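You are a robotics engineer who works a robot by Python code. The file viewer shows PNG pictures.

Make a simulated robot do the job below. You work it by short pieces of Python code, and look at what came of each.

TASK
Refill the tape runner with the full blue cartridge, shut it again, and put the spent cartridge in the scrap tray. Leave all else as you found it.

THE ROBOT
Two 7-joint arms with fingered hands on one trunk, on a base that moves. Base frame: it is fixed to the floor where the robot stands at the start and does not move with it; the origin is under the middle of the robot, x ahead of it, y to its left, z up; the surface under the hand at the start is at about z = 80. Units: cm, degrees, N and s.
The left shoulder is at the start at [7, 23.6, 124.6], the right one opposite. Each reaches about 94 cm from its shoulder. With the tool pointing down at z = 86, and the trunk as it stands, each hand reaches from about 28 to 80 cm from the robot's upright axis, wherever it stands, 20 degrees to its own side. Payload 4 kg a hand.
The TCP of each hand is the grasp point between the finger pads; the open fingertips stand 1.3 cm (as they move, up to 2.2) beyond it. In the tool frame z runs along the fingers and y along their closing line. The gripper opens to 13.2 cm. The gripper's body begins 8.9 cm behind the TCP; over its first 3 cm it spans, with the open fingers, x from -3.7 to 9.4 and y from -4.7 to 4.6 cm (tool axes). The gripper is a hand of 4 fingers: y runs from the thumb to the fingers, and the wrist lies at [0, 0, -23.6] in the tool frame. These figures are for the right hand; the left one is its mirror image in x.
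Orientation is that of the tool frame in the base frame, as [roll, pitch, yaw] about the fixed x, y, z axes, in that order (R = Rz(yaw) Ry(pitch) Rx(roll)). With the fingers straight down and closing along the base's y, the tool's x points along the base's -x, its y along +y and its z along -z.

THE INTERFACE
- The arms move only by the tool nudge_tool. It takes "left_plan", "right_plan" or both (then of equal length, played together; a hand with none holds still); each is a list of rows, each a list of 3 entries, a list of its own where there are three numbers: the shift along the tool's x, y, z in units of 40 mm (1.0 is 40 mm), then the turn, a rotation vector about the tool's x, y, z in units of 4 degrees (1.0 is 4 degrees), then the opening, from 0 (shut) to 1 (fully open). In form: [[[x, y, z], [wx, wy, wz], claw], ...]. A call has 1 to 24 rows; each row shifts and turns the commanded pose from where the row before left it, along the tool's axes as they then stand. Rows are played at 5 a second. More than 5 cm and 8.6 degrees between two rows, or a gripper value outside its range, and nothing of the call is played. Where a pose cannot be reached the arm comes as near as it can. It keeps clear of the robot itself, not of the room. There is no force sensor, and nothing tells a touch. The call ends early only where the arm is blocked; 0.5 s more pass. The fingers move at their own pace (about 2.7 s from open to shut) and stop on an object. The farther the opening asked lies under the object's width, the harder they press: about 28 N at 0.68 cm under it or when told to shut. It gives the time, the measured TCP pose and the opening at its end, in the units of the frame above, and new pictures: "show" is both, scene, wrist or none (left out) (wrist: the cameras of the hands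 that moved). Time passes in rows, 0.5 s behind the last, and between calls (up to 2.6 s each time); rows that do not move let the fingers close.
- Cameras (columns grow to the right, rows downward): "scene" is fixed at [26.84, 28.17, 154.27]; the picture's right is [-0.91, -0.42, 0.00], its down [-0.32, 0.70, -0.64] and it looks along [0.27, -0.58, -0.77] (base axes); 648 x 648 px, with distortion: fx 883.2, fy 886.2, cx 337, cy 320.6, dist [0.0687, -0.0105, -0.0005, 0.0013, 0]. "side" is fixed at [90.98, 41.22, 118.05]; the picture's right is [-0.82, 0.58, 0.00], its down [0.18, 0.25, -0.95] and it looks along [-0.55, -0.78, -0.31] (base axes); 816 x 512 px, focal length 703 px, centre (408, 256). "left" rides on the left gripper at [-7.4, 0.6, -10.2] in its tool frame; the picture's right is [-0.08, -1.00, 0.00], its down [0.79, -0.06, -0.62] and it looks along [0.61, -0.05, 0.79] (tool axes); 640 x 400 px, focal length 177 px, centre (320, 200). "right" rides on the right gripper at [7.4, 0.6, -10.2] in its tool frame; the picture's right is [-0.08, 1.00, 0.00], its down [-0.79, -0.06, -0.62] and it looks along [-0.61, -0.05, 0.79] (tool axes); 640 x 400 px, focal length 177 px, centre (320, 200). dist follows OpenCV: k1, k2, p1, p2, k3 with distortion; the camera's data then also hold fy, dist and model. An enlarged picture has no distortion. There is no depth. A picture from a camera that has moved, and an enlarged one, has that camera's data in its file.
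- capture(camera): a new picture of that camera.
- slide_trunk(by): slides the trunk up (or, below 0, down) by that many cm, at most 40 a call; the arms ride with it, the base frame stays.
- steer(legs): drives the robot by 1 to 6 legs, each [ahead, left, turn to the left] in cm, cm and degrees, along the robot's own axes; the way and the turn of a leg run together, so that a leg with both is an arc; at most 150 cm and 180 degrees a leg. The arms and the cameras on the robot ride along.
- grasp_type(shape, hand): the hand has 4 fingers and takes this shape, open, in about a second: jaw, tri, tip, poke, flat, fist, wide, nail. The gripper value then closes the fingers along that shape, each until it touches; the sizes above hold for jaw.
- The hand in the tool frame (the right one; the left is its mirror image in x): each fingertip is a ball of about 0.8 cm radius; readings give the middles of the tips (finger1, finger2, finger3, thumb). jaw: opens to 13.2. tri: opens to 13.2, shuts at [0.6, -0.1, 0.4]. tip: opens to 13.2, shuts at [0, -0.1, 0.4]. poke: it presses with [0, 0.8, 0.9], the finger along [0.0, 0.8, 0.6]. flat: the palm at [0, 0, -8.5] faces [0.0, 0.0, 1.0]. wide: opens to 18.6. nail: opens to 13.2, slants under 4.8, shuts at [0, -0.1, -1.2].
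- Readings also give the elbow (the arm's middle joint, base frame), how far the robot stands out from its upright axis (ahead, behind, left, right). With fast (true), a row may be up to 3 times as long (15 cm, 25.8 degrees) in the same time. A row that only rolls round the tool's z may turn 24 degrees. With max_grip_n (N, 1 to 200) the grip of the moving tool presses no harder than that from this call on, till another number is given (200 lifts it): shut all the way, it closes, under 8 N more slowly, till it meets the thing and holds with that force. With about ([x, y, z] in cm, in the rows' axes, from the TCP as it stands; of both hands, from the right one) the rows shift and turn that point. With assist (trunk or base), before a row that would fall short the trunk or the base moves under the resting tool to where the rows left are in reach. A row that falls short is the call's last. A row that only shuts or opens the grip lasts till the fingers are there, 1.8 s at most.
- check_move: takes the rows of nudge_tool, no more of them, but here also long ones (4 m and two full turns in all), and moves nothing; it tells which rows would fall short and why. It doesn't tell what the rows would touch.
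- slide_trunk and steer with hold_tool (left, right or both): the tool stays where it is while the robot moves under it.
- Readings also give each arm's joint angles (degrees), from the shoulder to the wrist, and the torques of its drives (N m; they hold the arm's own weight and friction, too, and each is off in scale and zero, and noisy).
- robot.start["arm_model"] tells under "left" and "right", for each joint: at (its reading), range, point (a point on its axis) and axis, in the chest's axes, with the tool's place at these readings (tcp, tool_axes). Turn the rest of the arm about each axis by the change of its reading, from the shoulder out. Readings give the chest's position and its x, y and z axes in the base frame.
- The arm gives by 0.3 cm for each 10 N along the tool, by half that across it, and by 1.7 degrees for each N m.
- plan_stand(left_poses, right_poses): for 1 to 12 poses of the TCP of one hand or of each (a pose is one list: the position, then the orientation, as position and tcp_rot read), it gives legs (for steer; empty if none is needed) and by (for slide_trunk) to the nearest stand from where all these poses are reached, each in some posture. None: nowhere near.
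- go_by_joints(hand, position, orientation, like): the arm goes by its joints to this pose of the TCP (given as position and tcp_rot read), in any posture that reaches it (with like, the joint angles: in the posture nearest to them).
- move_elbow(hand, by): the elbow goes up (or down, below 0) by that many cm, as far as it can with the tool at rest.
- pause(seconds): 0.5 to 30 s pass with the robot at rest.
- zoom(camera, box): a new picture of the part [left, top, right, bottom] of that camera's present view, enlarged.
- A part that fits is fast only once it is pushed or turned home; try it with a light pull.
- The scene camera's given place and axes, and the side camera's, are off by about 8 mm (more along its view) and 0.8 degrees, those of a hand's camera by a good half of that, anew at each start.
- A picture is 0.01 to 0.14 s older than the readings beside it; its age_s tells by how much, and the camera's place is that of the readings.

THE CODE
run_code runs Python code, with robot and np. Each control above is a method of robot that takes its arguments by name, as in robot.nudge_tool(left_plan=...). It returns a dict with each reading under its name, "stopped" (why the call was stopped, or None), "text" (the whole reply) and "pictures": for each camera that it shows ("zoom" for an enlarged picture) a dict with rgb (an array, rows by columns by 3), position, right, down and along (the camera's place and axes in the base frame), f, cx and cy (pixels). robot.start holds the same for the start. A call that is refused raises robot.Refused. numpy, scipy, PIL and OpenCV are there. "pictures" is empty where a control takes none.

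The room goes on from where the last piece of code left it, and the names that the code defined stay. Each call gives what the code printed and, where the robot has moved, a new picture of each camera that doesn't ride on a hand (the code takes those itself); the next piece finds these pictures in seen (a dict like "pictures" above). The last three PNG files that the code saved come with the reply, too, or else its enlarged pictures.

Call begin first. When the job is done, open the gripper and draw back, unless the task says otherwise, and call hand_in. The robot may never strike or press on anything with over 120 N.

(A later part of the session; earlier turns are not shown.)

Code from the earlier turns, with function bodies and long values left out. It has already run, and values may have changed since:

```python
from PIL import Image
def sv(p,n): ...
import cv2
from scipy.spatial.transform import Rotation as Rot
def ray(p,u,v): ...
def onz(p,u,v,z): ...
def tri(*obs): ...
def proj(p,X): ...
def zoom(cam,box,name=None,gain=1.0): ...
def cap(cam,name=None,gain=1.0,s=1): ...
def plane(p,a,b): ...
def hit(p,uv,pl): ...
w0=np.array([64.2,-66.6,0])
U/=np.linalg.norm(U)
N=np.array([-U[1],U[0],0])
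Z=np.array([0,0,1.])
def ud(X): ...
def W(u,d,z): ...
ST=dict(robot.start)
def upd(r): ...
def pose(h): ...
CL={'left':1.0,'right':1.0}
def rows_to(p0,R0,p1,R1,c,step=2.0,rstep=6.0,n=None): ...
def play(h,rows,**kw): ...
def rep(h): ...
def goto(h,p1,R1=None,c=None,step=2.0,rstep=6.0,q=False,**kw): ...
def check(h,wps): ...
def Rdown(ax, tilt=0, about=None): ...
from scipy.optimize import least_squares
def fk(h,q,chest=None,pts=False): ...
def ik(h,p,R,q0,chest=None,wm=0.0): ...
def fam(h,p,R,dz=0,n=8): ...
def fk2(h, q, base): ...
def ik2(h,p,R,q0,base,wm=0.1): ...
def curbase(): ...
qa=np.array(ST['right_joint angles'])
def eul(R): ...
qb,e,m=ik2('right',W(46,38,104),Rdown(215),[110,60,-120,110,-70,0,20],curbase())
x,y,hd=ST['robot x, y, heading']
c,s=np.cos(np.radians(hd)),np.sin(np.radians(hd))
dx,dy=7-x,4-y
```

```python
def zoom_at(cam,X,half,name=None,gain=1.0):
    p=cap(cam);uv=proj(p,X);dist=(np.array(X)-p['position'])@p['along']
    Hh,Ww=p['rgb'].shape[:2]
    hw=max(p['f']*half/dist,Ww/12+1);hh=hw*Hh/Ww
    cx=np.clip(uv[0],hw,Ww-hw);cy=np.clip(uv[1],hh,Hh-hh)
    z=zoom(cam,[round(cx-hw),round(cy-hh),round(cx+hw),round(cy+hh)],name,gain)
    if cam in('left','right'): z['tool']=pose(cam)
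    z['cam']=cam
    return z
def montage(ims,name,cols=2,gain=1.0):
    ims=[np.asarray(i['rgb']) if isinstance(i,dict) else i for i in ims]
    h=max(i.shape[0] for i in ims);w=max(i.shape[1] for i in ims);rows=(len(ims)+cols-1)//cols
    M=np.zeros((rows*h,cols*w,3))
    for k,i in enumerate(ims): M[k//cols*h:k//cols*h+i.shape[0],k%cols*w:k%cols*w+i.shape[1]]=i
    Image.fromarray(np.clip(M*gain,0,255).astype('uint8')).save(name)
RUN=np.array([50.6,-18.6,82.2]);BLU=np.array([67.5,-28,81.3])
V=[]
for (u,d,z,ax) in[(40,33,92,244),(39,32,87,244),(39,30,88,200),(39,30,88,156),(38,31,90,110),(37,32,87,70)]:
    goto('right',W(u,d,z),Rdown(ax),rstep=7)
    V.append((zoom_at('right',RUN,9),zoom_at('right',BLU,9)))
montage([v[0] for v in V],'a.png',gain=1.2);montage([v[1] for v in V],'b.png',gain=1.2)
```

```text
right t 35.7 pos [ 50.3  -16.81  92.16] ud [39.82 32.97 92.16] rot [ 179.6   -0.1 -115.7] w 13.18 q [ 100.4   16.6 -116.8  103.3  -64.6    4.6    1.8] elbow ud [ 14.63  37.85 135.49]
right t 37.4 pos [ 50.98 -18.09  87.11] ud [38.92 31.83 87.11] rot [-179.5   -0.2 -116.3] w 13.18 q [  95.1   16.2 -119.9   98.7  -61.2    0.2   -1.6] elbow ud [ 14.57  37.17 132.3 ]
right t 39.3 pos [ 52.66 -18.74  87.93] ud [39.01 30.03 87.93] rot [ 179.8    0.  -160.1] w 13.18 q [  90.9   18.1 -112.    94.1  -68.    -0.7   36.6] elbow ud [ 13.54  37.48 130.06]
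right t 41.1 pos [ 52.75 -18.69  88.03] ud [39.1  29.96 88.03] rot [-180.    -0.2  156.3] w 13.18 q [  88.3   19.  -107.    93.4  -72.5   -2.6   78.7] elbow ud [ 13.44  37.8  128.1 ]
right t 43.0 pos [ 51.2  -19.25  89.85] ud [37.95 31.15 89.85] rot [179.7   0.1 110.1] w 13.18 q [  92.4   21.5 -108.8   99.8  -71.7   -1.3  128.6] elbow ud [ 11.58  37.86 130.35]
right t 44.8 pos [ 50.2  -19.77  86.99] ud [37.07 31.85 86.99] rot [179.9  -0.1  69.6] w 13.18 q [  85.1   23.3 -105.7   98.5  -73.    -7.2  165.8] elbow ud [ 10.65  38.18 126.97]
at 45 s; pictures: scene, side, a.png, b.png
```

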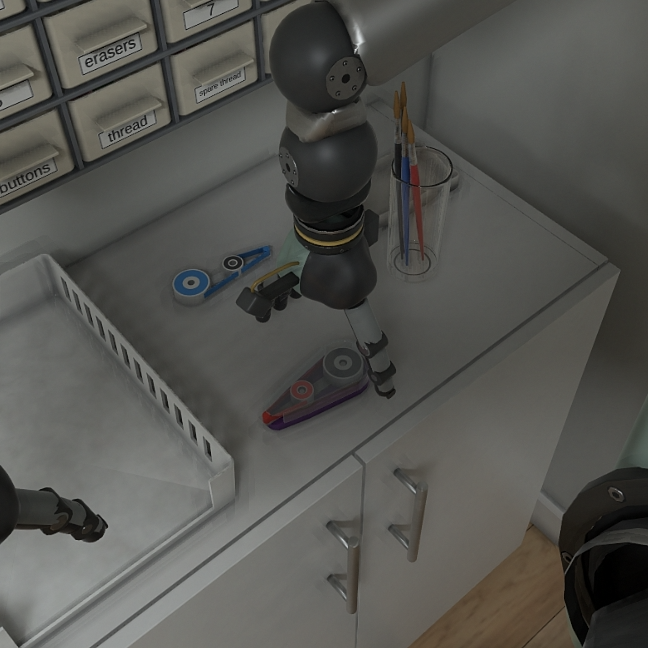

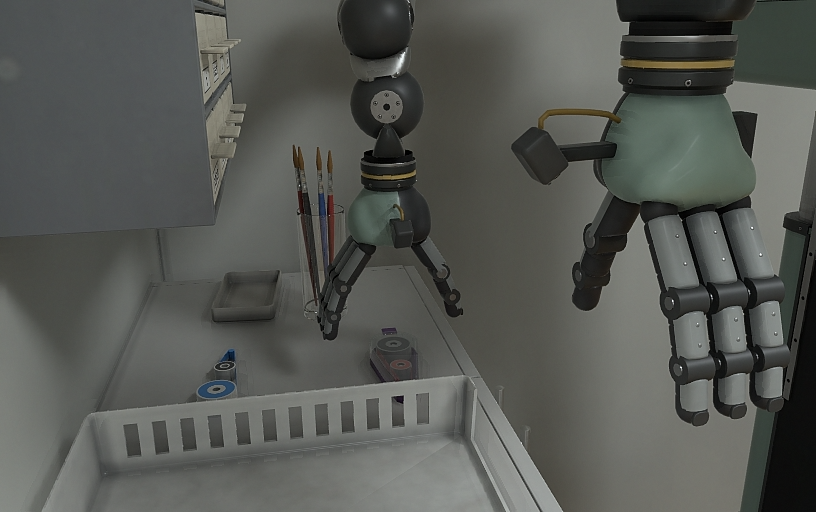

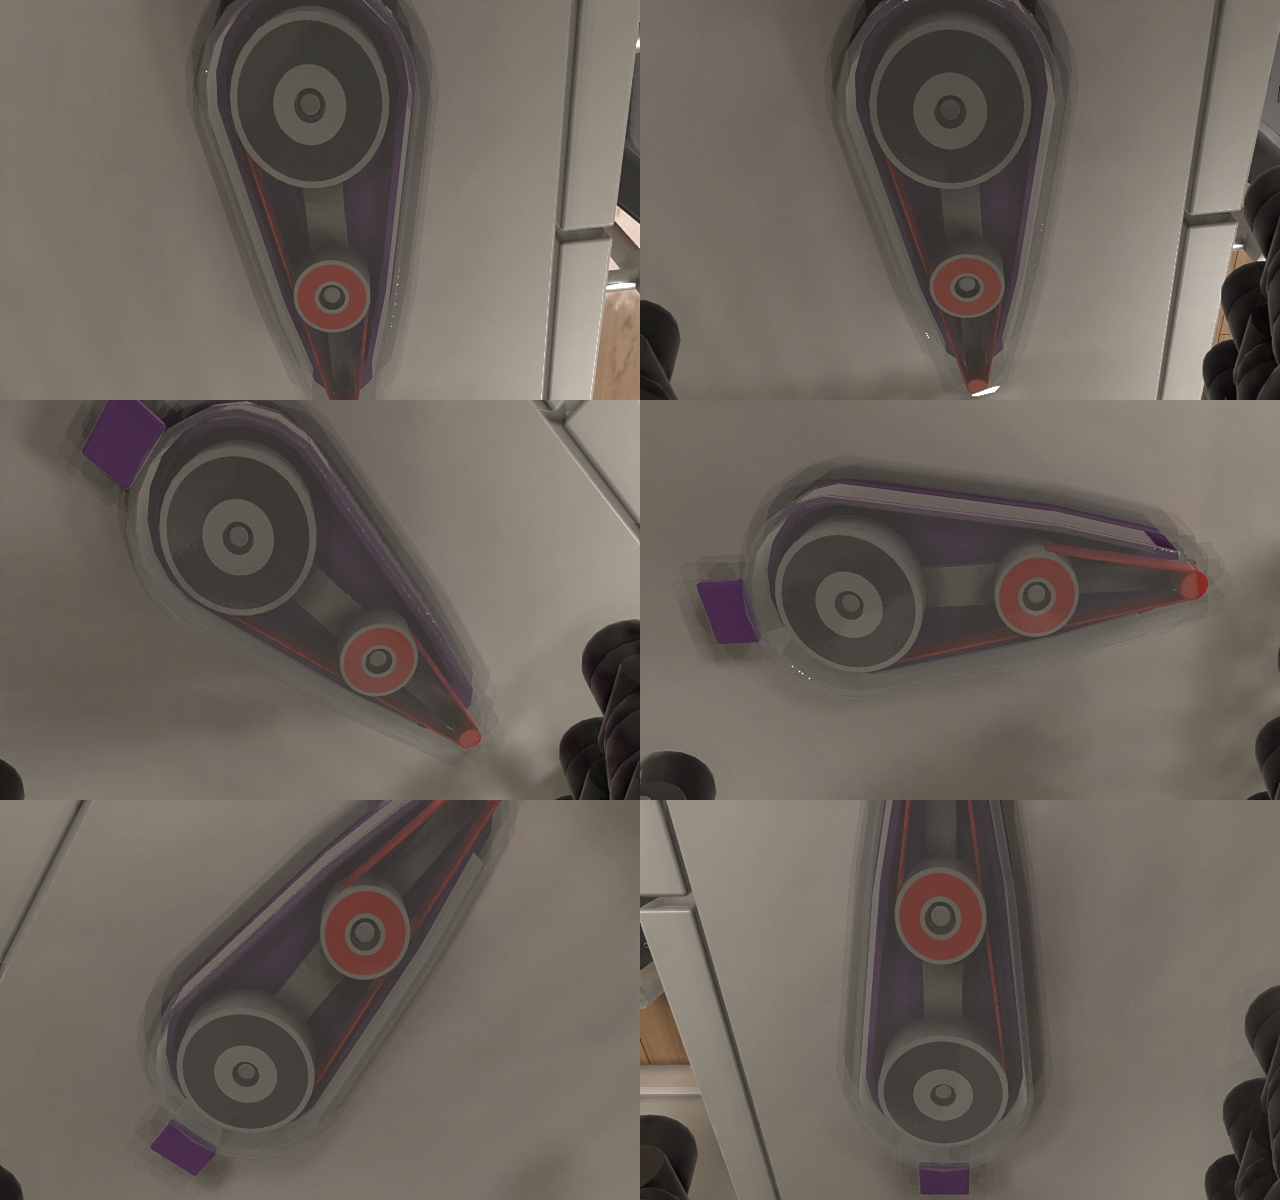

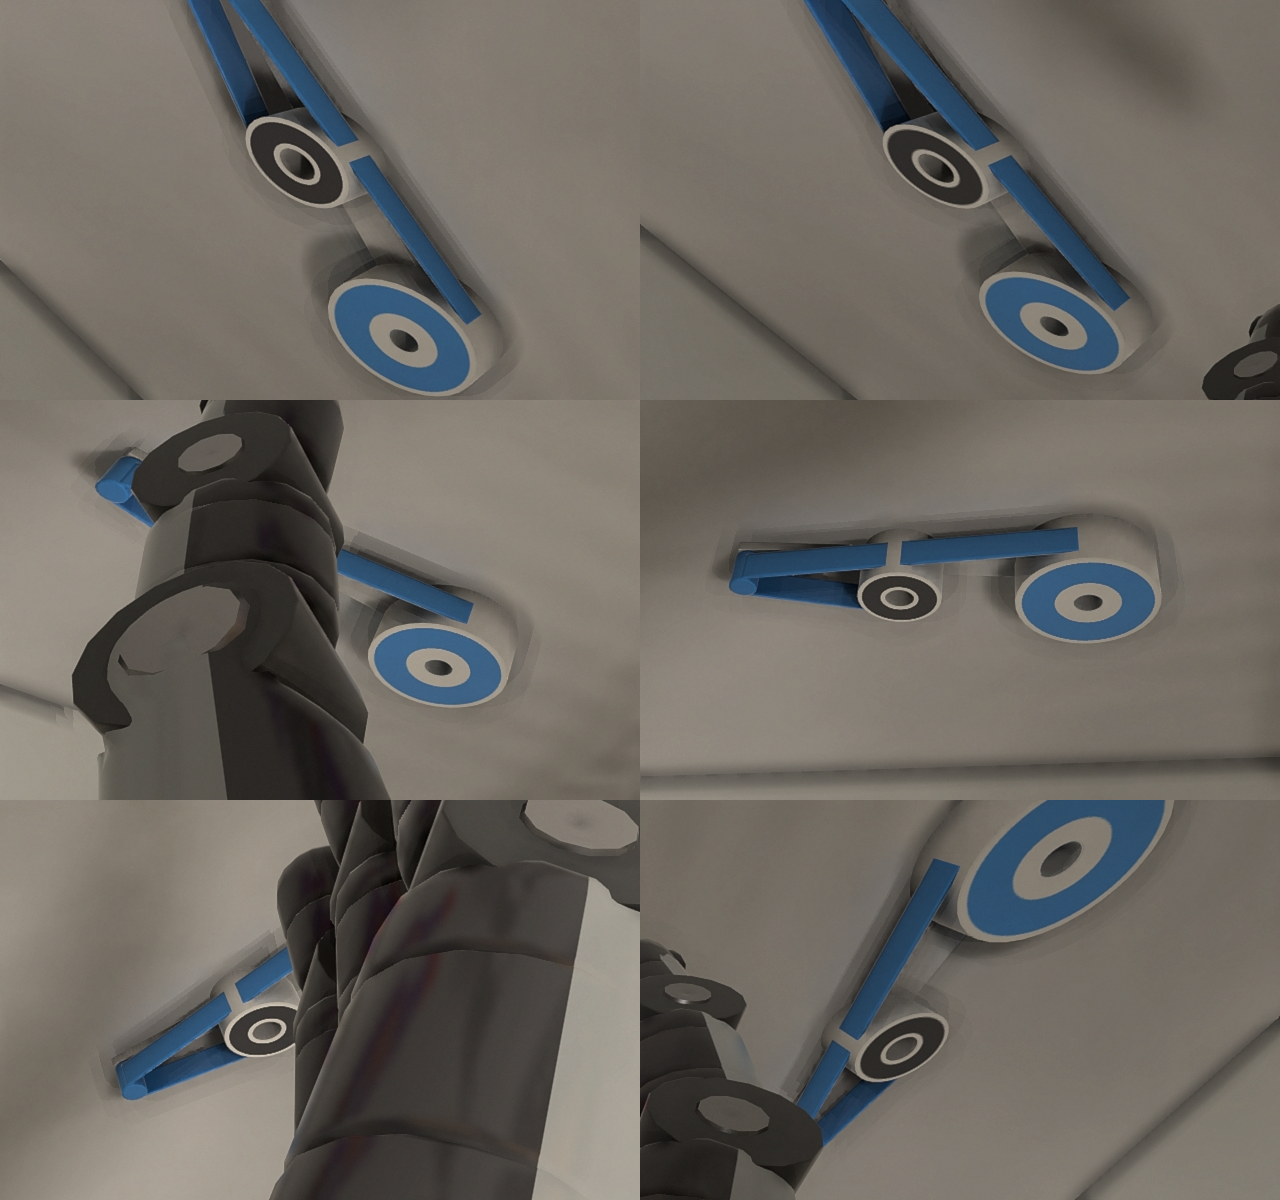

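```python
from scipy.ndimage import map_coordinates
OB=[]
def add(k,j,name,u,v): OB.append((V[k][j],name,u-640*(k%2),v-400*(k//2)))
for k,n_,u,v in[(0,'rb',310,104),(0,'rs',332,295),(1,'rb',950,111),(1,'rs',967,286),(2,'rb',238,537),(2,'rs',379,661),(2,'rt',470,738),(2,'t1',82,450),(3,'rb',849,604),(3,'rs',1037,596),(3,'rt',1194,586),(3,'t2',697,582),(3,'t1',717,644),(4,'rb',245,1074),(4,'rs',365,934),(4,'t2',151,1148),(4,'t1',198,1175),(5,'rb',942,1095),(5,'rs',940,917),(5,'t2',920,1194),(5,'t1',969,1194)]: add(k,0,n_,u,v)
for k,n_,u,v in[(0,'bs',297,163),(0,'bb',404,341),(1,'bs',936,167),(1,'bb',1054,326),(2,'bb',438,667),(2,'bt',112,490),(3,'bt',743,586),(3,'bs',899,598),(3,'bb',1088,602),(4,'bs',266,1030),(4,'bt',134,1091),(5,'bb',1061,859),(5,'bs',904,1049)]: add(k,1,n_,u,v)
def corr(p,m):
    C=np.c_[p['right'],p['down'],p['along']];q=dict(p)
    C2=C@Rot.from_rotvec(m[3:6],degrees=True).as_matrix()
    q['position']=np.array(p['position'])+C@m[:3];q['right'],q['down'],q['along']=C2.T
    return q
def bundle(OB,sp=0.06,sr=0.15):
    names=sorted({o[1] for o in OB});keys=[]
    for o in OB:
        k=tuple(np.round(o[0]['position'],2))
        if k not in keys: keys.append(k)
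    X0=np.array([tri(*[(o[0],o[2],o[3]) for o in OB if o[1]==n_])[0] for n_ in names])
    def f(x):
        m=x[:6];X=x[6:6+3*len(names)].reshape(-1,3);E=x[6+3*len(names):].reshape(-1,6);r=[]
        for p,n_,u,v in OB:
            e=E[keys.index(tuple(np.round(p['position'],2)))]
            r+=list((proj(corr(p,m+e),X[names.index(n_)])-[u,v])/1.0)
        return np.r_[r,(E/[sp,sp,sp,sr,sr,sr]).ravel(),m/[.4,.4,.4,.5,.5,.5]]
    s=least_squares(f,np.r_[np.zeros(6),X0.ravel(),np.zeros(6*len(keys))])
    X=dict(zip(names,s.x[6:6+3*len(names)].reshape(-1,3)))
    print('mount',s.x[:6],'px rms',np.sqrt(np.mean(s.fun[:2*len(OB)]**2)),'sd',np.sqrt(np.diag(np.linalg.inv(s.jac.T@s.jac)))[:9]);print(s.x[6+3*len(names):].reshape(-1,6))
    return s.x[:6],X
MR,XF=bundle(OB)
for k,v in XF.items(): print(k,v,ud(v))
print(np.linalg.norm(XF['rb']-XF['rs']),np.linalg.norm(XF['bb']-XF['bs']))
```

```text
mount [ 0.3  -0.26 -0.25  0.12 -0.04 -0.13] px rms 0.4702462970964859 sd [0.07 0.26 0.32 0.14 0.31 0.39 0.31 0.19 0.49]
[[-0.04 -0.    0.02  0.01 -0.02  0.08]
 [ 0.02  0.   -0.04  0.04 -0.03  0.  ]
 [-0.01 -0.02 -0.01  0.03  0.05 -0.09]
 [ 0.06  0.02  0.02 -0.14  0.11 -0.  ]
 [-0.03 -0.01 -0.01  0.05 -0.06 -0.03]
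 [ 0.    0.01  0.02  0.03 -0.05  0.03]]
bb [ 69.46 -24.45  81.2 ] [40.64 12.36 81.2 ]
bs [ 66.81 -29.11  81.17] [35.31 12.88 81.17]
bt [ 64.53 -32.94  80.93] [30.88 13.4  80.93]
rb [ 49.13 -21.01  82.12] [35.5  32.33 82.12]
rs [ 51.44 -16.17  82.08] [40.87 32.19 82.08]
rt [ 53.33 -12.14  81.92] [45.32 32.1  81.92]
t1 [ 48.22 -25.09  82.23] [31.4  31.49 82.23]
t2 [ 46.63 -24.3   82.3 ] [31.48 33.27 82.3 ]
5.36627432678344 5.360875038908001
at 45 s; pictures: none, as the robot has not moved
```

```python
CMD={}
def setcmd(h): CMD[h]=pose(h)
def goto(h,p1=None,R1=None,c=None,step=2.0,rstep=6.0,q=False,hold=0,**kw):
    p0,R0=CMD[h]
    if R1 is None:R1=R0
    if p1 is None:p1=p0
    if c is not None: CL[h]=c
    p1=np.array(p1,float)
    rows=rows_to(p0,R0,p1,R1,CL[h],step,rstep)+[[[0,0,0],[0,0,0],float(CL[h])]]*hold
    r=play(h,rows,**kw)
    CMD[h]=(p1,R1)
    pm,Rm=pose(h);e=np.linalg.norm(pm-p1);er=np.degrees(Rot.from_matrix(R1.T@Rm).magnitude())
    if r.get('stopped'): print(r['text']);setcmd(h)
    if not q or e>0.5 or er>1.5: rep(h);print('    err',ud(pm)-ud(p1),'%.1f deg'%er)
    return r
setcmd('right');setcmd('left')
V2=[]
for (u,d,z,ax,t,ab) in[(39,31,89,156,0,U),(39,27,88,156,28,-U),(40,31,88,156,-20,-U),(39,31,88,200,20,N)]:
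    goto('right',W(u,d,z),Rdown(ax,t,ab),rstep=7,hold=2)
    V2.append((zoom_at('right',RUN,10),zoom_at('right',BLU,10)))
goto('right',W(39,31,89),Rdown(200),rstep=7)
montage([v[0] for v in V2],'a.png',gain=1.2);montage([v[1] for v in V2],'b.png',gain=1.2)
```

```text
right t 48.1 pos [ 51.79 -18.35  89.02] ud [39.02 30.98 89.02] rot [-179.7   -0.1  156.4] w 13.18 q [  94.1   17.4 -115.4   97.3  -65.7    0.8   83.6] elbow ud [ 13.98  37.31 132.61]
    err [ 0.02 -0.02  0.02] 0.5 deg
right t 49.4 pos [ 55.4  -19.97  87.85] ud [39.01 27.02 87.85] rot [-179.9   27.8  156.3] w 13.18 q [  92.8   15.4 -121.9  107.4  -61.6  -34.2   94.9] elbow ud [ 15.39  37.45 131.36]
    err [ 0.01  0.02 -0.15] 0.3 deg
right t 51.3 pos [ 52.1  -17.55  87.93] ud [39.87 31.02 87.93] rot [179.7 -20.2 156.2] w 13.18 q [  91.2    9.  -117.7   73.   -71.    27.7   68.2] elbow ud [ 19.09  37.28 129.46]
    err [-0.13  0.02 -0.07] 0.4 deg
right t 53.2 pos [ 51.74 -18.34  87.97] ud [39.01 31.03 87.97] rot [-165.4  -14.1 -161.5] w 13.18 q [  98.4   -4.7 -128.    83.3  -72.8   13.2   45.3] elbow ud [ 26.96  38.01 133.67]
    err [ 0.01  0.03 -0.03] 0.4 deg
right t 54.3 pos [ 51.76 -18.45  88.97] ud [38.91 30.97 88.97] rot [-179.7   -0.3 -159.6] w 13.18 q [  99.9   14.7 -122.6   98.7  -59.3    4.9   43. ] elbow ud [ 15.55  37.67 134.86]
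    err [-0.09 -0.03 -0.03] 0.6 deg
at 54 s; pictures: scene, side, a.png, b.png
```

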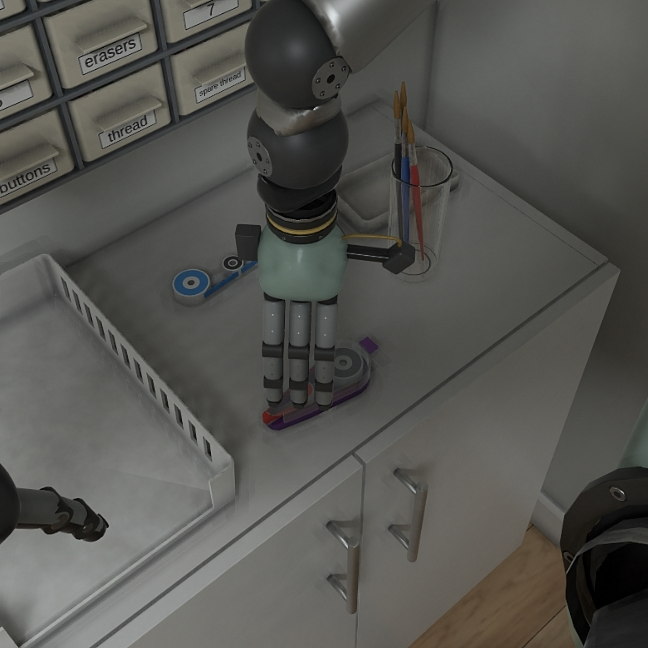

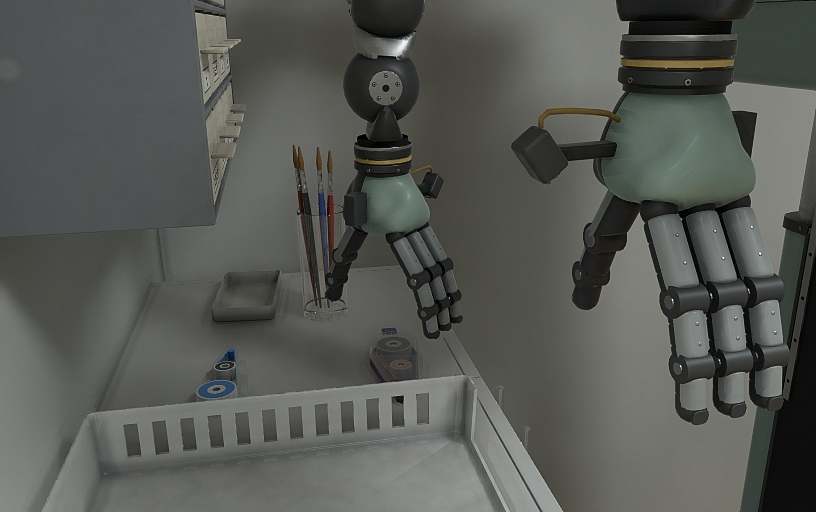

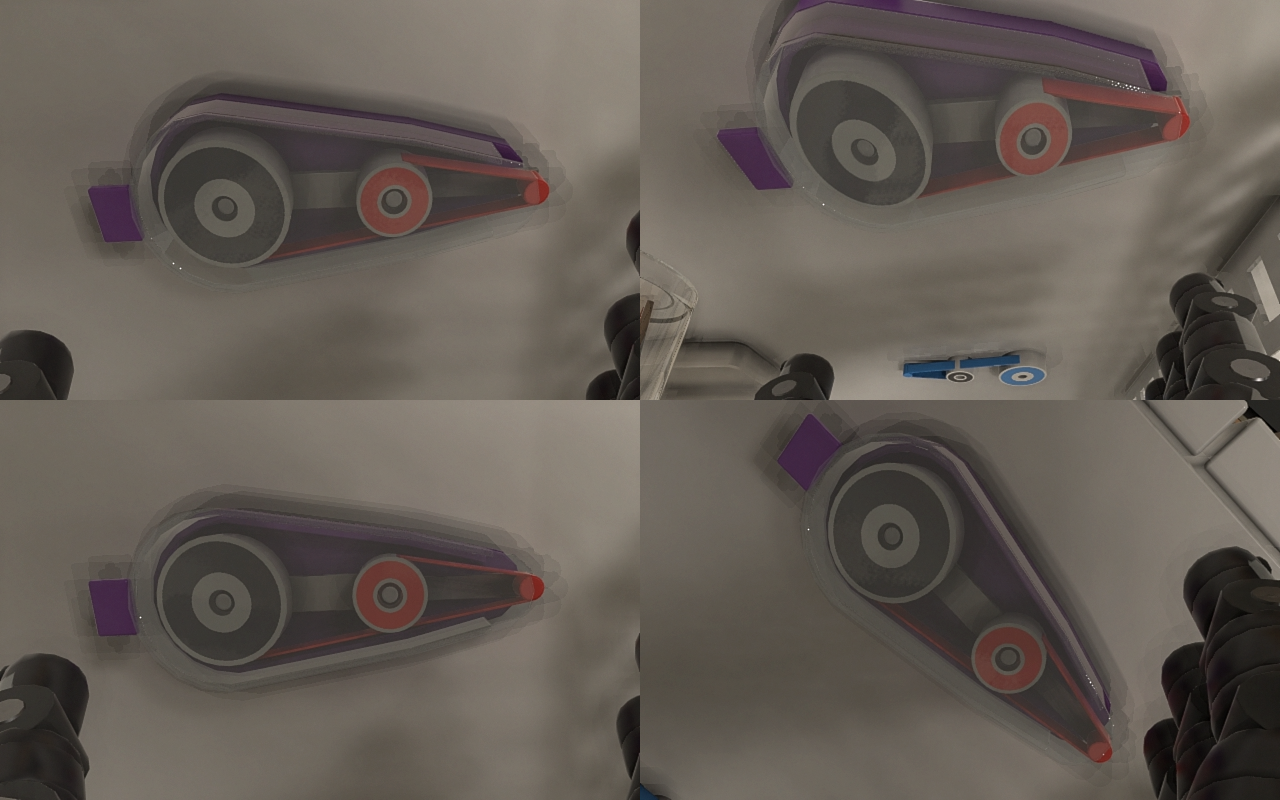

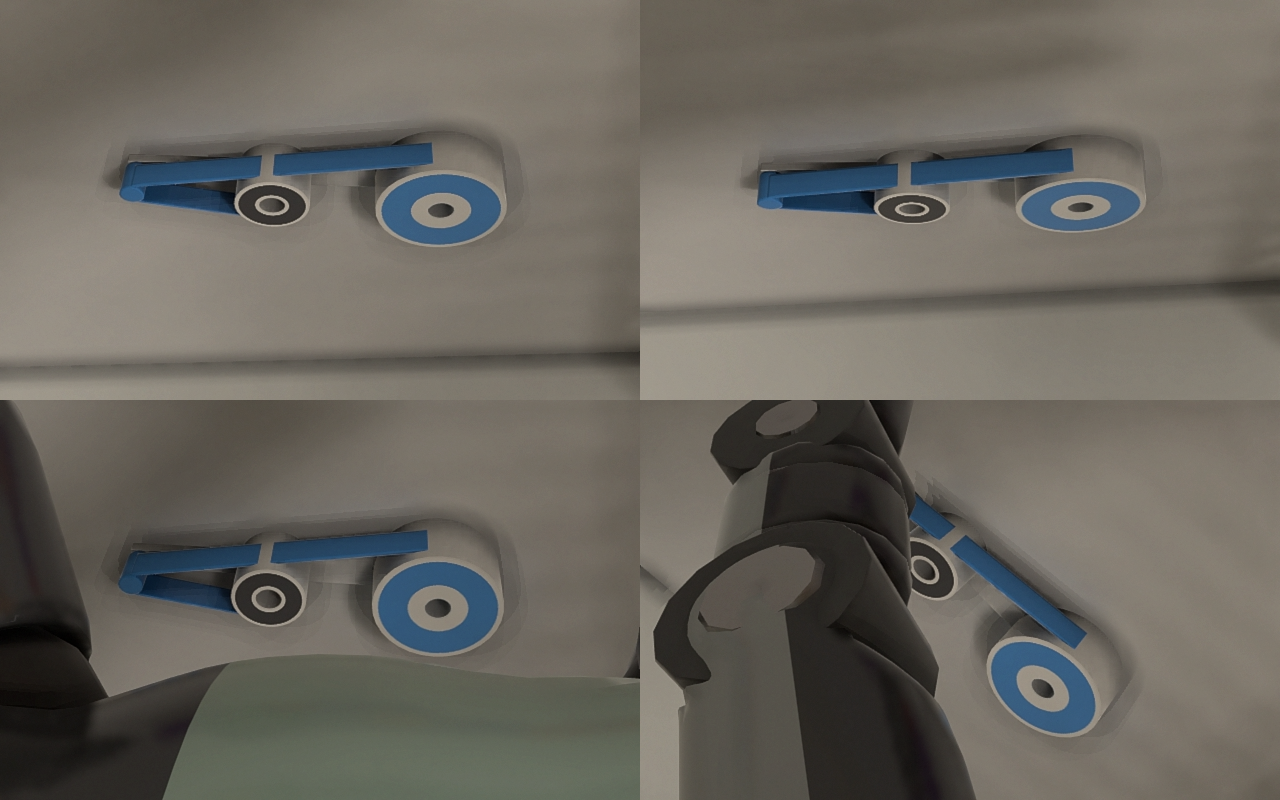

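```python
def add2(k,j,name,u,v): OB.append((V2[k][j],name,u-640*(k%2),v-400*(k//2)))
for k,n_,u,v in[(0,'rb',225,208),(0,'rs',394,201),(0,'t2',88,187),(0,'t1',106,242),(0,'rt',536,192),(1,'rb',864,151),(1,'rs',1033,140),(1,'t2',718,136),(1,'t1',757,189),(1,'rt',1176,126),(2,'rb',222,602),(2,'rs',390,595),(2,'t2',89,582),(2,'t1',98,636),(2,'rt',531,587),(3,'rb',890,536),(3,'rs',1008,659),(3,'t2',810,414),(3,'t1',777,460),(3,'rt',1100,753)]: add2(k,0,n_,u,v)
for k,n_,u,v in[(0,'bb',441,210),(0,'bs',272,205),(0,'bt',132,194),(1,'bb',1080,207),(1,'bs',911,209),(1,'bt',770,203),(2,'bb',438,608),(2,'bs',268,599),(2,'bt',131,586),(3,'bb',1043,688),(3,'bs',925,569)]: add2(k,1,n_,u,v)
MR,XF=bundle(OB,0.07,0.2)
for k,v in XF.items(): print(k,v,ud(v))
def cr(p): return corr(p,MR)
def projN(p,X):
    X=np.asarray(X,float)-p['position'];z=X@p['along']
    return p['cx']+p['f']*(X@p['right'])/z,p['cy']+p.get('fy',p['f'])*(X@p['down'])/z
def topview(p,z,u0,u1,d0,d1,s=50,grid=True,gain=1.4):
    # right = -u ... picture as seen from the robot: u to the left, d downward
    uu,dd=np.meshgrid(np.arange(u1,u0,-1/s),np.arange(d0,d1,1/s))
    X=w0+uu[...,None]*U+dd[...,None]*N+z*Z
    a,b=projN(p,X);im=cv2.remap(np.asarray(p['rgb']).astype('uint8'),a.astype('float32'),b.astype('float32'),cv2.INTER_CUBIC)
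    im=np.clip(im*gain,0,255).astype('uint8').copy()
    if grid:
        for u in range(int(np.ceil(u0)),int(u1)+1):
            x=int(round((u1-u)*s));cv2.putText(im,str(u),(x+2,12),0,0.4,(255,255,0),1)
            for d in range(int(np.ceil(d0)),int(d1)+1): cv2.circle(im,(x,int(round((d-d0)*s))),1,(0,255,0),-1)
        for d in range(int(np.ceil(d0)),int(d1)+1): cv2.putText(im,str(d),(2,int((d-d0)*s)-2),0,0.4,(255,255,0),1)
    return im
zt=XF['rb'][2]
montage([topview(cr(V2[2][0]),zt,30,47,28,37,60),topview(cr(V[3][0]),zt,30,47,28,37,60)],'a.png',1)
# base corner heights
a=cr(V2[1][0]);b=cr(V2[0][0])
montage([cv2.resize(np.asarray(a['rgb'])[0:200,320:640],None,fx=3,fy=3,interpolation=cv2.INTER_CUBIC),cv2.resize(np.asarray(b['rgb'])[60:260,280:600],None,fx=3,fy=3,interpolation=cv2.INTER_CUBIC)],'b.png',1,1.6)
```

```text
mount [ 0.31 -0.07 -0.42  0.11 -0.15 -0.04] px rms 0.48657678621563927 sd [0.05 0.08 0.16 0.14 0.2  0.28 0.28 0.14 0.23]
[[-0.06 -0.01  0.04  0.02 -0.    0.11]
 [ 0.01  0.01 -0.03  0.04 -0.04  0.01]
 [-0.01 -0.01 -0.02  0.04  0.04 -0.11]
 [ 0.07  0.03  0.02 -0.16  0.09 -0.01]
 [-0.02 -0.   -0.01  0.03 -0.04 -0.03]
 [ 0.02  0.02 -0.    0.02 -0.05  0.05]
 [-0.05 -0.04 -0.02  0.04 -0.1  -0.05]
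 [-0.03  0.01  0.01 -0.   -0.05  0.06]
 [ 0.01  0.    0.02  0.05  0.11  0.06]
 [ 0.06 -0.01 -0.03 -0.06  0.01 -0.1 ]]
bb [ 69.34 -24.46  81.57] [40.58 12.46 81.57]
bs [ 66.69 -29.08  81.55] [35.28 13.   81.55]
bt [ 64.46 -32.92  81.29] [30.87 13.48 81.29]
rb [ 49.15 -21.    82.48] [35.52 32.31 82.48]
rs [ 51.45 -16.19  82.44] [40.85 32.17 82.44]
rt [ 53.36 -12.17  82.23] [45.3  32.06 82.23]
t1 [ 48.23 -25.05  82.62] [31.45 31.5  82.62]
t2 [ 46.67 -24.24  82.7 ] [31.55 33.26 82.7 ]
at 54 s; pictures: a.png, b.png
```

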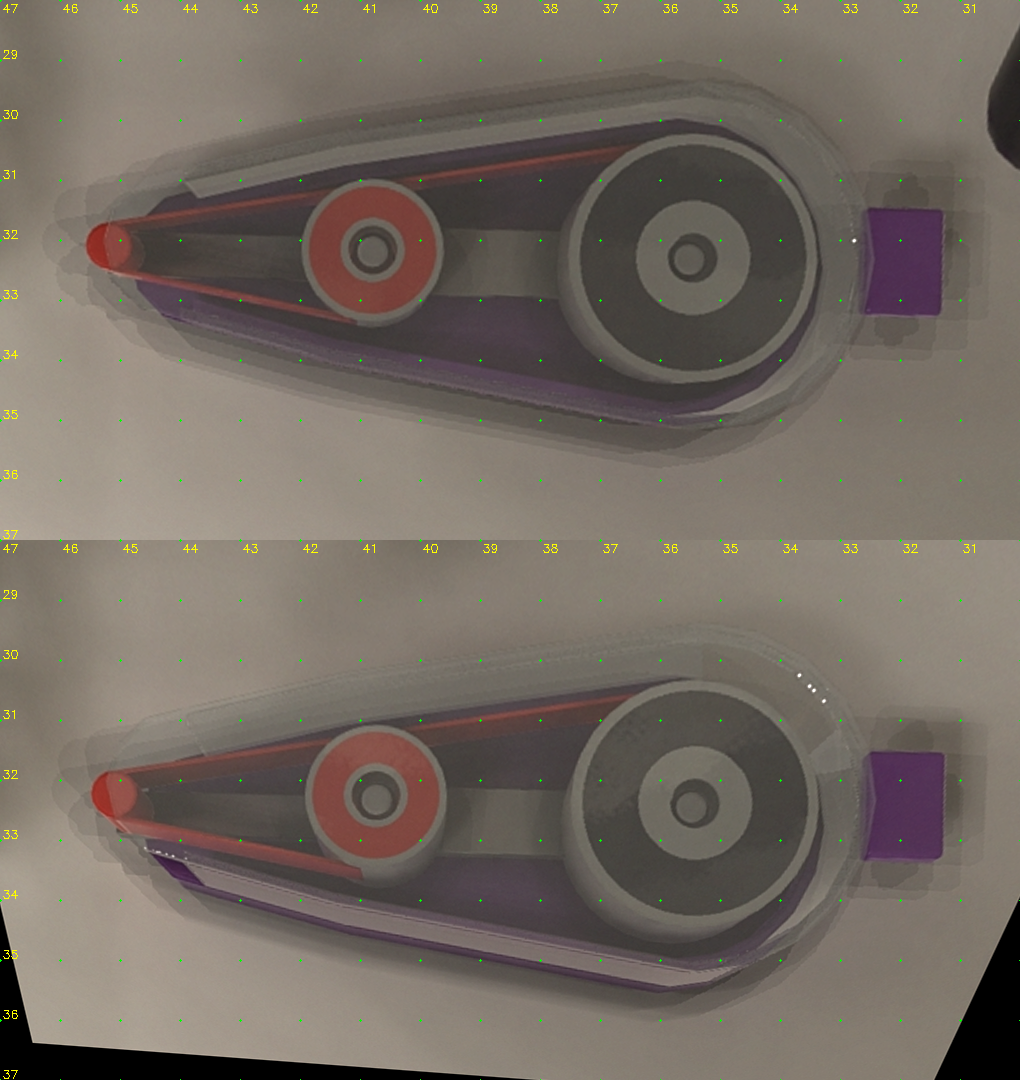

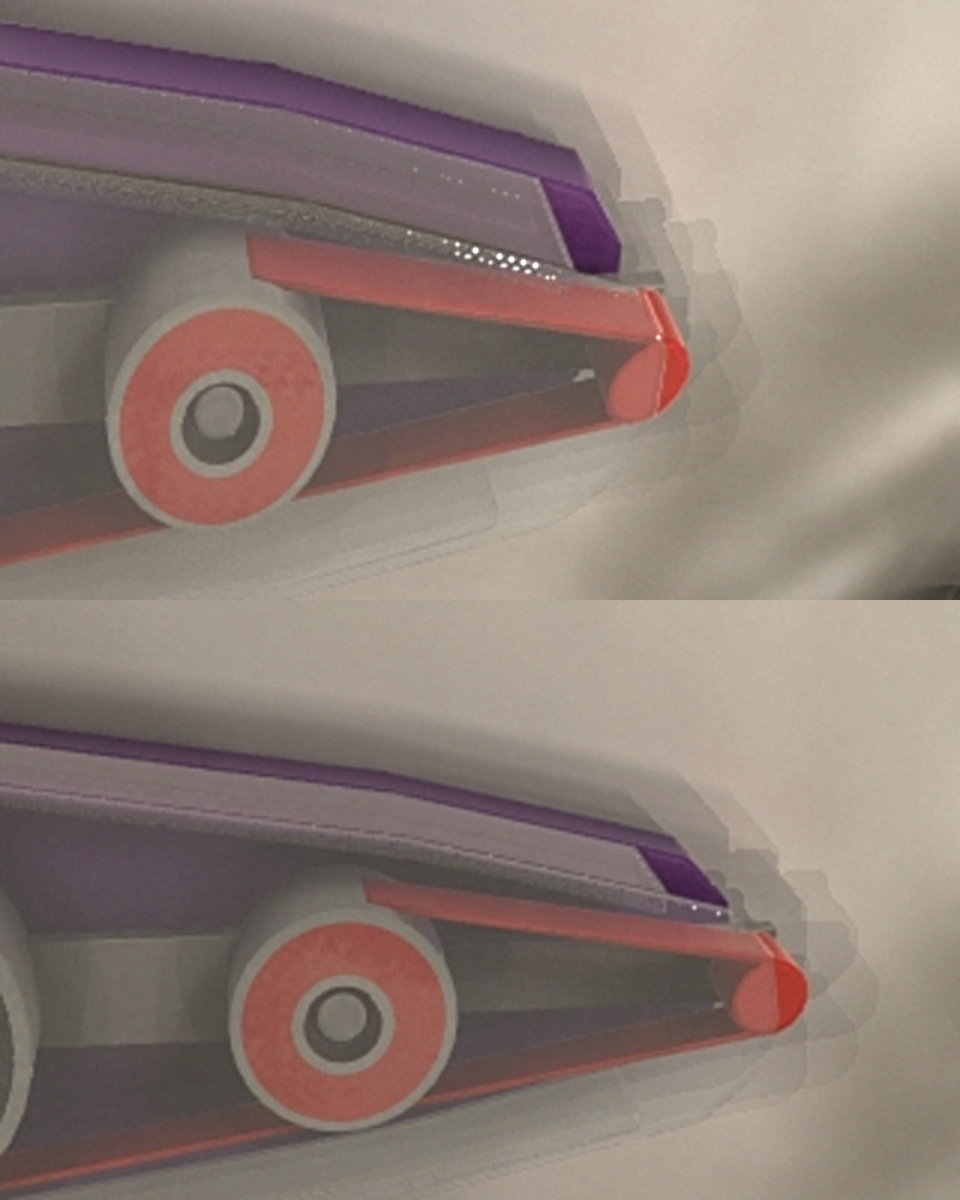

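```python
a=cr(V2[1][0]);b=cr(V2[0][0])
for pa,pb in[((578,150),(672,235)),((593,190),(684,250)),((275,66),(385,172)),((287,110),(392,190))]:
    X,e=tri((a,pa[0]/3+320,pa[1]/3),(b,pb[0]/3+280,pb[1]/3+60));print(ud(X),e)
def grip(h,c,n=1,**kw):
    CL[h]=c
    r=play(h,[[[0,0,0],[0,0,0],float(c)]]*n,**kw)
    print(h,'c %.3f'%c,'w',ST[h+'_gripper_width'],np.array(ST[h+'_fingertips']).tolist());return r
for sh in('jaw','tip','nail'):
    upd(robot.grasp_type(shape=sh,hand='left'));print(sh)
    for c in(0.75,0.55,0.42,0.31,0.15): grip('left',c,2)
    if sh=='tip': grip('left',0.42,2);z1=zoom('side',[500,100,816,460],'a.png',1.4)
upd(robot.grasp_type(shape='tip',hand='left'));grip('left',0.6,2)
```

```text
[44.86 32.97 79.72] [0.02, 0.02]
[44.71 33.13 80.87] [0.01, 0.01]
[41.64 33.76 79.36] [0.0, 0.0]
[41.61 33.88 80.6 ] [0.01, 0.01]
jaw
left c 0.750 w 9.66 [[-2.31, 5.8, 0.54], [-0.04, 5.75, 0.4], [2.32, 5.79, 0.47], [0.01, -5.92, 0.43]]
left c 0.550 w 7.15 [[-2.35, 4.37, 0.46], [-0.06, 4.43, 0.49], [2.28, 4.44, 0.47], [-0.05, -4.49, 0.4]]
left c 0.420 w 5.55 [[-2.31, 3.53, 0.48], [-0.06, 3.57, 0.5], [2.28, 3.52, 0.42], [-0.02, -3.77, 0.43]]
left c 0.310 w 3.99 [[-2.31, 2.85, 0.51], [0.03, 2.73, 0.49], [2.33, 2.84, 0.48], [-0.02, -3.02, 0.4]]
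left c 0.150 w 1.97 [[-2.35, 1.76, 0.57], [-0.01, 1.75, 0.47], [2.37, 1.74, 0.52], [0.06, -1.83, 0.3]]
tip
left c 0.750 w 9.85 [[-2.26, 9.9, -0.85], [-0.02, 5.72, 0.48], [2.32, 9.91, -0.92], [-0.01, -5.91, 0.43]]
left c 0.550 w 7.31 [[-2.26, 9.9, -0.85], [0.01, 4.39, 0.56], [2.32, 9.91, -0.92], [0.02, -4.71, 0.45]]
left c 0.420 w 5.38 [[-2.24, 10.07, -0.98], [-0.03, 3.49, 0.46], [2.28, 10.1, -1.04], [-0.02, -3.59, 0.37]]
left c 0.310 w 4.01 [[-2.28, 10.33, -1.23], [-0.07, 2.86, 0.5], [2.25, 10.33, -1.18], [-0.03, -2.98, 0.43]]
left c 0.150 w 1.92 [[-2.3, 10.2, -1.19], [-0.01, 1.73, 0.49], [2.29, 10.21, -1.17], [0.0, -1.94, 0.45]]
left c 0.420 w 5.4 [[-2.3, 10.2, -1.19], [0.03, 3.6, 0.45], [2.29, 10.21, -1.17], [-0.03, -3.74, 0.39]]
nail
left c 0.750 w 9.69 [[-2.28, 10.1, -1.05], [0.05, 5.69, 0.51], [2.38, 10.1, -1.04], [-0.05, -5.78, 0.39]]
left c 0.550 w 7.17 [[-2.23, 10.22, -1.1], [-0.02, 4.15, 0.5], [2.27, 10.26, -1.1], [-0.02, -4.42, 0.35]]
left c 0.420 w 5.34 [[-2.26, 10.18, -1.19], [-0.02, 3.46, -0.58], [2.31, 10.23, -1.23], [0.02, -3.62, -0.75]]
left c 0.310 w 4.12 [[-2.26, 10.18, -1.19], [0.06, 2.92, -1.05], [2.31, 10.23, -1.23], [0.01, -3.09, -1.34]]
left c 0.150 w 1.93 [[-2.27, 9.91, -0.84], [0.03, 1.65, -1.12], [2.26, 9.82, -0.86], [0.05, -2.01, -1.21]]
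left c 0.600 w 7.95 [[-2.24, 9.96, -0.94], [-0.02, 4.69, 0.5], [2.37, 9.9, -0.92], [0.03, -5.05, 0.37]]
at 84 s; pictures: scene, side, a.png
```

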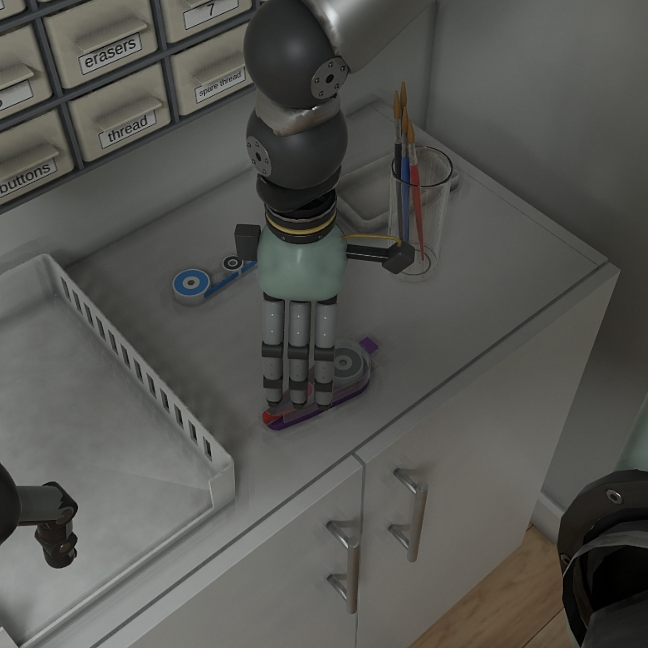

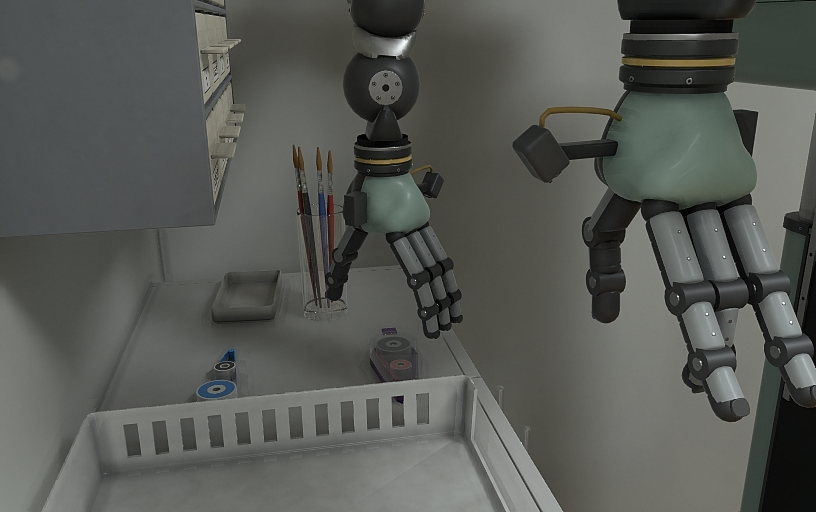

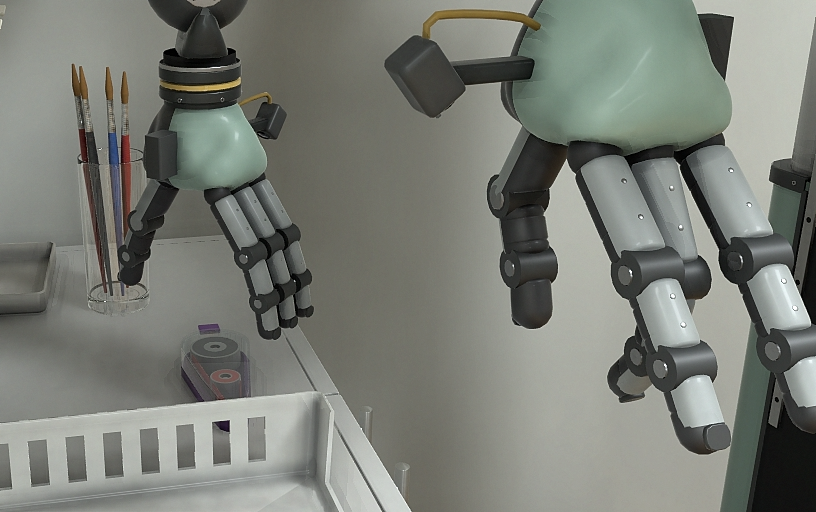

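```python
def pred(h,p,R,label=''):
    q,e,m=ik2(h,p,R,ST[h+'_joint angles'],curbase());P=fk2(h,q,curbase())[2]
    print(label,h,np.round(q),'err %.2f m %.0f'%(e,m),'elbow',ud(P[3]),'j5',ud(P[4]),'wrist',ud(P[5]));return q
print(curbase())
for u,d,z in[(22,38,98),(20,36,108),(15,36,90),(22,36,92)]:
    pred('right',W(u,d,z),Rdown(200),(u,d,z))
pred('right',W(22,40,95),Rdown(156,45,-U),'tilt')
pred('right',W(18,42,92),Rdown(156,60,-U),'tilt')
pred('left',W(37.5,32.3,82.5),Rdown(244))
pred('left',W(37.5,32.3,92.5),Rdown(244))
pred('left',W(62,32.3,95),Rdown(244))
```

```text
(6.96, 4.71, -19.1, 130.5)
(22, 38, 98) right [ 114.   48. -123.  127.  -69.    4.   36.] err 0.00 m 15 elbow [ -3.02  46.72 139.34] j5 [ 22.09  38.54 129.46] wrist [ 22.    37.99 121.63]
(20, 36, 108) right [ 133.   48. -127.  125.  -72.   20.   32.] err 0.00 m 12 elbow [ -3.72  50.87 146.13] j5 [ 20.65  38.62 139.  ] wrist [ 20.    35.99 131.63]
(15, 36, 90) right [  97.   58. -118.  117.  -69.   -6.   18.] err 0.00 m 15 elbow [ -7.38  49.5  131.88] j5 [ 14.6   35.27 121.44] wrist [ 15.    35.99 113.63]
(22, 36, 92) right [ 102.   47. -120.  119.  -67.   -3.   30.] err 0.00 m 17 elbow [ -2.33  45.01 134.43] j5 [ 21.89  35.61 123.47] wrist [ 22.    35.99 115.63]
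tilt right [ 10.  51. -37. 144. -84. -83.  56.] err 2.55 m 0 elbow [ -6.21  63.64 107.98] j5 [ 18.24  51.48 114.98] wrist [ 22.59  55.25 109.65]
tilt right [  70.   51. -132.  142.  -71. -111.  101.] err 0.00 m 2 elbow [ -4.94  48.9  120.81] j5 [ 19.35  56.39 108.6 ] wrist [ 18.    62.46 103.82]
 left [  83.   -7. -114.   71.  -66.    1.  -17.] err 0.00 m 16 elbow [ 61.36  42.31 125.23] j5 [ 37.47  32.43 113.98] wrist [ 37.51  32.3  106.13]
 left [  99.   -6. -116.   82.  -64.   13.   -7.] err 0.00 m 17 elbow [ 62.    42.1  134.85] j5 [ 37.35  34.04 123.78] wrist [ 37.51  32.3  116.13]
 left [ 106.   30. -120.  105.  -65.    8.  -24.] err 0.00 m 19 elbow [ 83.38  47.25 137.62] j5 [ 61.6   33.3  126.41] wrist [ 62.01  32.3  118.63]
at 84 s; pictures: none, as the robot has not moved
```

```python
def pred(h,p,R,label='',base=None):
    base=base or curbase()
    q,e,m=ik2(h,p,R,ST[h+'_joint angles'],base);P=fk2(h,q,base)[2]
    print(label,h,np.round(q),'err %.2f m %.0f'%(e,m),'elbow',np.round(ud(P[3])),'j5',np.round(ud(P[4])),'wrist',np.round(ud(P[5])));return q
print(ud([6.96,4.71,0]))
for (bu,bd,hd) in[(48,82,-19),(48,82,-24)]:
    b=W(bu,bd,0);base=(b[0],b[1],hd,130.5);print(bu,bd,hd)
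    for u,d,z in[(24,40,100),(27,36,82),(20,30,110),(10,22,110),(8,15,108),(8,15,84),(35.5,32.3,82),(45,25,82)]:
        pred('right',W(u,d,z),Rdown(200),(u,d,z),base)
    pred('right',W(40.6,12.5,81),Rdown(186,30,Rdown(186)[:,1]*-1),'blue',base)
    pred('left',W(37.5,32.3,82.5),Rdown(244),'cov',base)
```

```text
[41.83 81.32  0.  ]
48 82 -19
(24, 40, 100) right [ 120.   56. -126.  131.  -72.    6.   32.] err 0.00 m 12 elbow [ -1.  51. 140.] j5 [ 24.  41. 131.] wrist [ 24.  40. 124.]
(27, 36, 82) right [  82.   47. -112.  108.  -64.  -14.   19.] err 0.00 m 20 elbow [  4.  46. 126.] j5 [ 26.  34. 113.] wrist [ 27.  36. 106.]
(20, 30, 110) right [ 135.   49. -133.  109.  -75.   24.   14.] err 0.00 m 9 elbow [  2.  52. 146.] j5 [ 22.  33. 141.] wrist [ 20.  30. 134.]
(10, 22, 110) right [ 129.   47. -138.   82.  -77.   28.  -11.] err 0.00 m 7 elbow [  3.  50. 145.] j5 [ 13.  24. 141.] wrist [ 10.  22. 134.]
(8, 15, 108) right [ 117.   36. -138.   56.  -76.   35.  -24.] err 0.00 m 8 elbow [  9.  44. 142.] j5 [ 12.  17. 138.] wrist [  8.  15. 132.]
(8, 15, 84) right [  82.   35. -114.   38.  -66.   18.  -30.] err 0.00 m 18 elbow [ 10.  42. 125.] j5 [ 10.  16. 115.] wrist [  8.  15. 108.]
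(35.5, 32.3, 82) right [  84.   32. -114.   97.  -64.   -8.   26.] err 0.00 m 20 elbow [ 12.  41. 126.] j5 [ 35.  31. 113.] wrist [ 35.  32. 106.]
(45, 25, 82) right [  84.   12. -114.   72.  -64.    2.   22.] err 0.00 m 20 elbow [ 23.  39. 126.] j5 [ 45.  25. 113.] wrist [ 45.  25. 106.]
blue right [ 62.  31. -85.  74. -41. -23.   1.] err 0.00 m 43 elbow [ 12.  44. 116.] j5 [ 30.  24. 108.] wrist [ 35.  23. 101.]
cov left [  79.  -19. -111.   54.  -70.    2.  -22.] err 0.00 m 4 elbow [ 61.  45. 124.] j5 [ 37.  33. 114.] wrist [ 38.  32. 106.]
48 82 -24
(24, 40, 100) right [ 118.   48. -124.  127.  -69.    7.   31.] err 0.00 m 15 elbow [  0.  52. 141.] j5 [ 24.  41. 131.] wrist [ 24.  40. 124.]
(27, 36, 82) right [  83.   40. -113.  104.  -64.  -11.   18.] err 0.00 m 20 elbow [  4.  47. 126.] j5 [ 26.  35. 113.] wrist [ 27.  36. 106.]
(20, 30, 110) right [ 131.   41. -130.  105.  -72.   26.   13.] err 0.00 m 12 elbow [  3.  53. 147.] j5 [ 22.  33. 141.] wrist [ 20.  30. 134.]
(10, 22, 110) right [ 125.   38. -136.   77.  -74.   31.  -12.] err 0.00 m 10 elbow [  4.  50. 145.] j5 [ 13.  24. 140.] wrist [ 10.  22. 134.]
(8, 15, 108) right [ 113.   26. -140.   48.  -75.   41.  -26.] err 0.00 m 7 elbow [ 11.  45. 141.] j5 [ 13.  17. 138.] wrist [  8.  15. 132.]
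(8, 15, 84) right [  81.   21. -126.   26.  -63.   30.  -29.] err 0.00 m 21 elbow [ 14.  42. 124.] j5 [ 12.  16. 114.] wrist [  8.  15. 108.]
(35.5, 32.3, 82) right [  84.   24. -115.   93.  -63.   -6.   24.] err 0.00 m 21 elbow [ 13.  43. 126.] j5 [ 35.  32. 113.] wrist [ 35.  32. 106.]
(45, 25, 82) right [  83.    4. -114.   65.  -65.    4.   19.] err 0.00 m 19 elbow [ 25.  41. 125.] j5 [ 45.  26. 113.] wrist [ 45.  25. 106.]
blue right [ 64.  24. -87.  67. -42. -21.  -1.] err 0.00 m 42 elbow [ 13.  45. 116.] j5 [ 30.  25. 108.] wrist [ 35.  23. 101.]
cov left [  82.  -11. -113.   63.  -67.    2.  -16.] err 0.00 m 12 elbow [ 62.  42. 125.] j5 [ 37.  33. 114.] wrist [ 38.  32. 106.]
at 84 s; pictures: none, as the robot has not moved
```

```python
goto('right',W(38,34,96),Rdown(200),c=0.6)
b=W(48,82,0);x,y,hd=ST['robot x, y, heading'];c,s=np.cos(np.radians(hd)),np.sin(np.radians(hd));dx,dy=b[0]-x,b[1]-y
upd(robot.steer(legs=[[float(c*dx+s*dy),float(-s*dx+c*dy),0],[0,0,float(-24-hd)]],hold_tool='both'));print(ST['robot x, y, heading'],ud(ST['robot x, y, heading']));rep('right');rep('left')
setcmd('right');setcmd('left')
goto('right',W(25,41,96),Rdown(220))
goto('left',W(58,34,97),Rdown(244),c=0.62)
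```

```text
right t 85.7 pos [ 48.56 -18.03  96.03] ud [37.99 34.06 96.03] rot [ 179.9   -0.4 -159.7] w 8.51 q [ 108.5   19.7 -118.3  110.6  -63.8    9.    49.1] elbow ud [ 12.2   39.17 139.74]
    err [-0.01  0.06  0.03] 0.5 deg
[9.57, 10.24, -24.2] [ 47.94  81.18 -24.2 ]
right t 88.7 pos [ 48.73 -18.18  96.2 ] ud [37.93 33.84 96.2 ] rot [-180.    -0.1 -159.9] w 7.84 q [ 109.1   22.3 -119.8  109.8  -63.4    9.3   40.7] elbow ud [ 13.37  42.92 139.71]
left t 88.7 pos [ 55.87  17.84 100.12] ud [ 73.73  41.99 100.12] rot [179.8   0.1 160.6] w 7.93 q [ 104.7   58.1 -104.8  132.3  -83.2    3.9 -101.8] elbow ud [ 99.36  54.11 134.95]
right t 90.8 pos [ 36.89 -26.98  95.74] ud [25.07 41.08 95.74] rot [ 179.9    0.1 -140. ] w 7.84 q [ 113.8   46.6 -125.9  129.3  -65.8    1.4   13.7] elbow ud [  0.75  50.39 138.8 ]
    err [ 0.07  0.08 -0.26] 0.1 deg
left t 94.6 pos [56.91  0.32 97.  ] ud [58.15 33.91 97.  ] rot [-179.9   -0.5 -116.1] w 8.08 q [ 105.3   26.2 -112.7  110.5  -70.1    7.2   -9. ] elbow ud [ 84.03  42.83 137.5 ]
    err [ 0.15 -0.09  0.  ] 0.5 deg
at 95 s; pictures: scene, side
```

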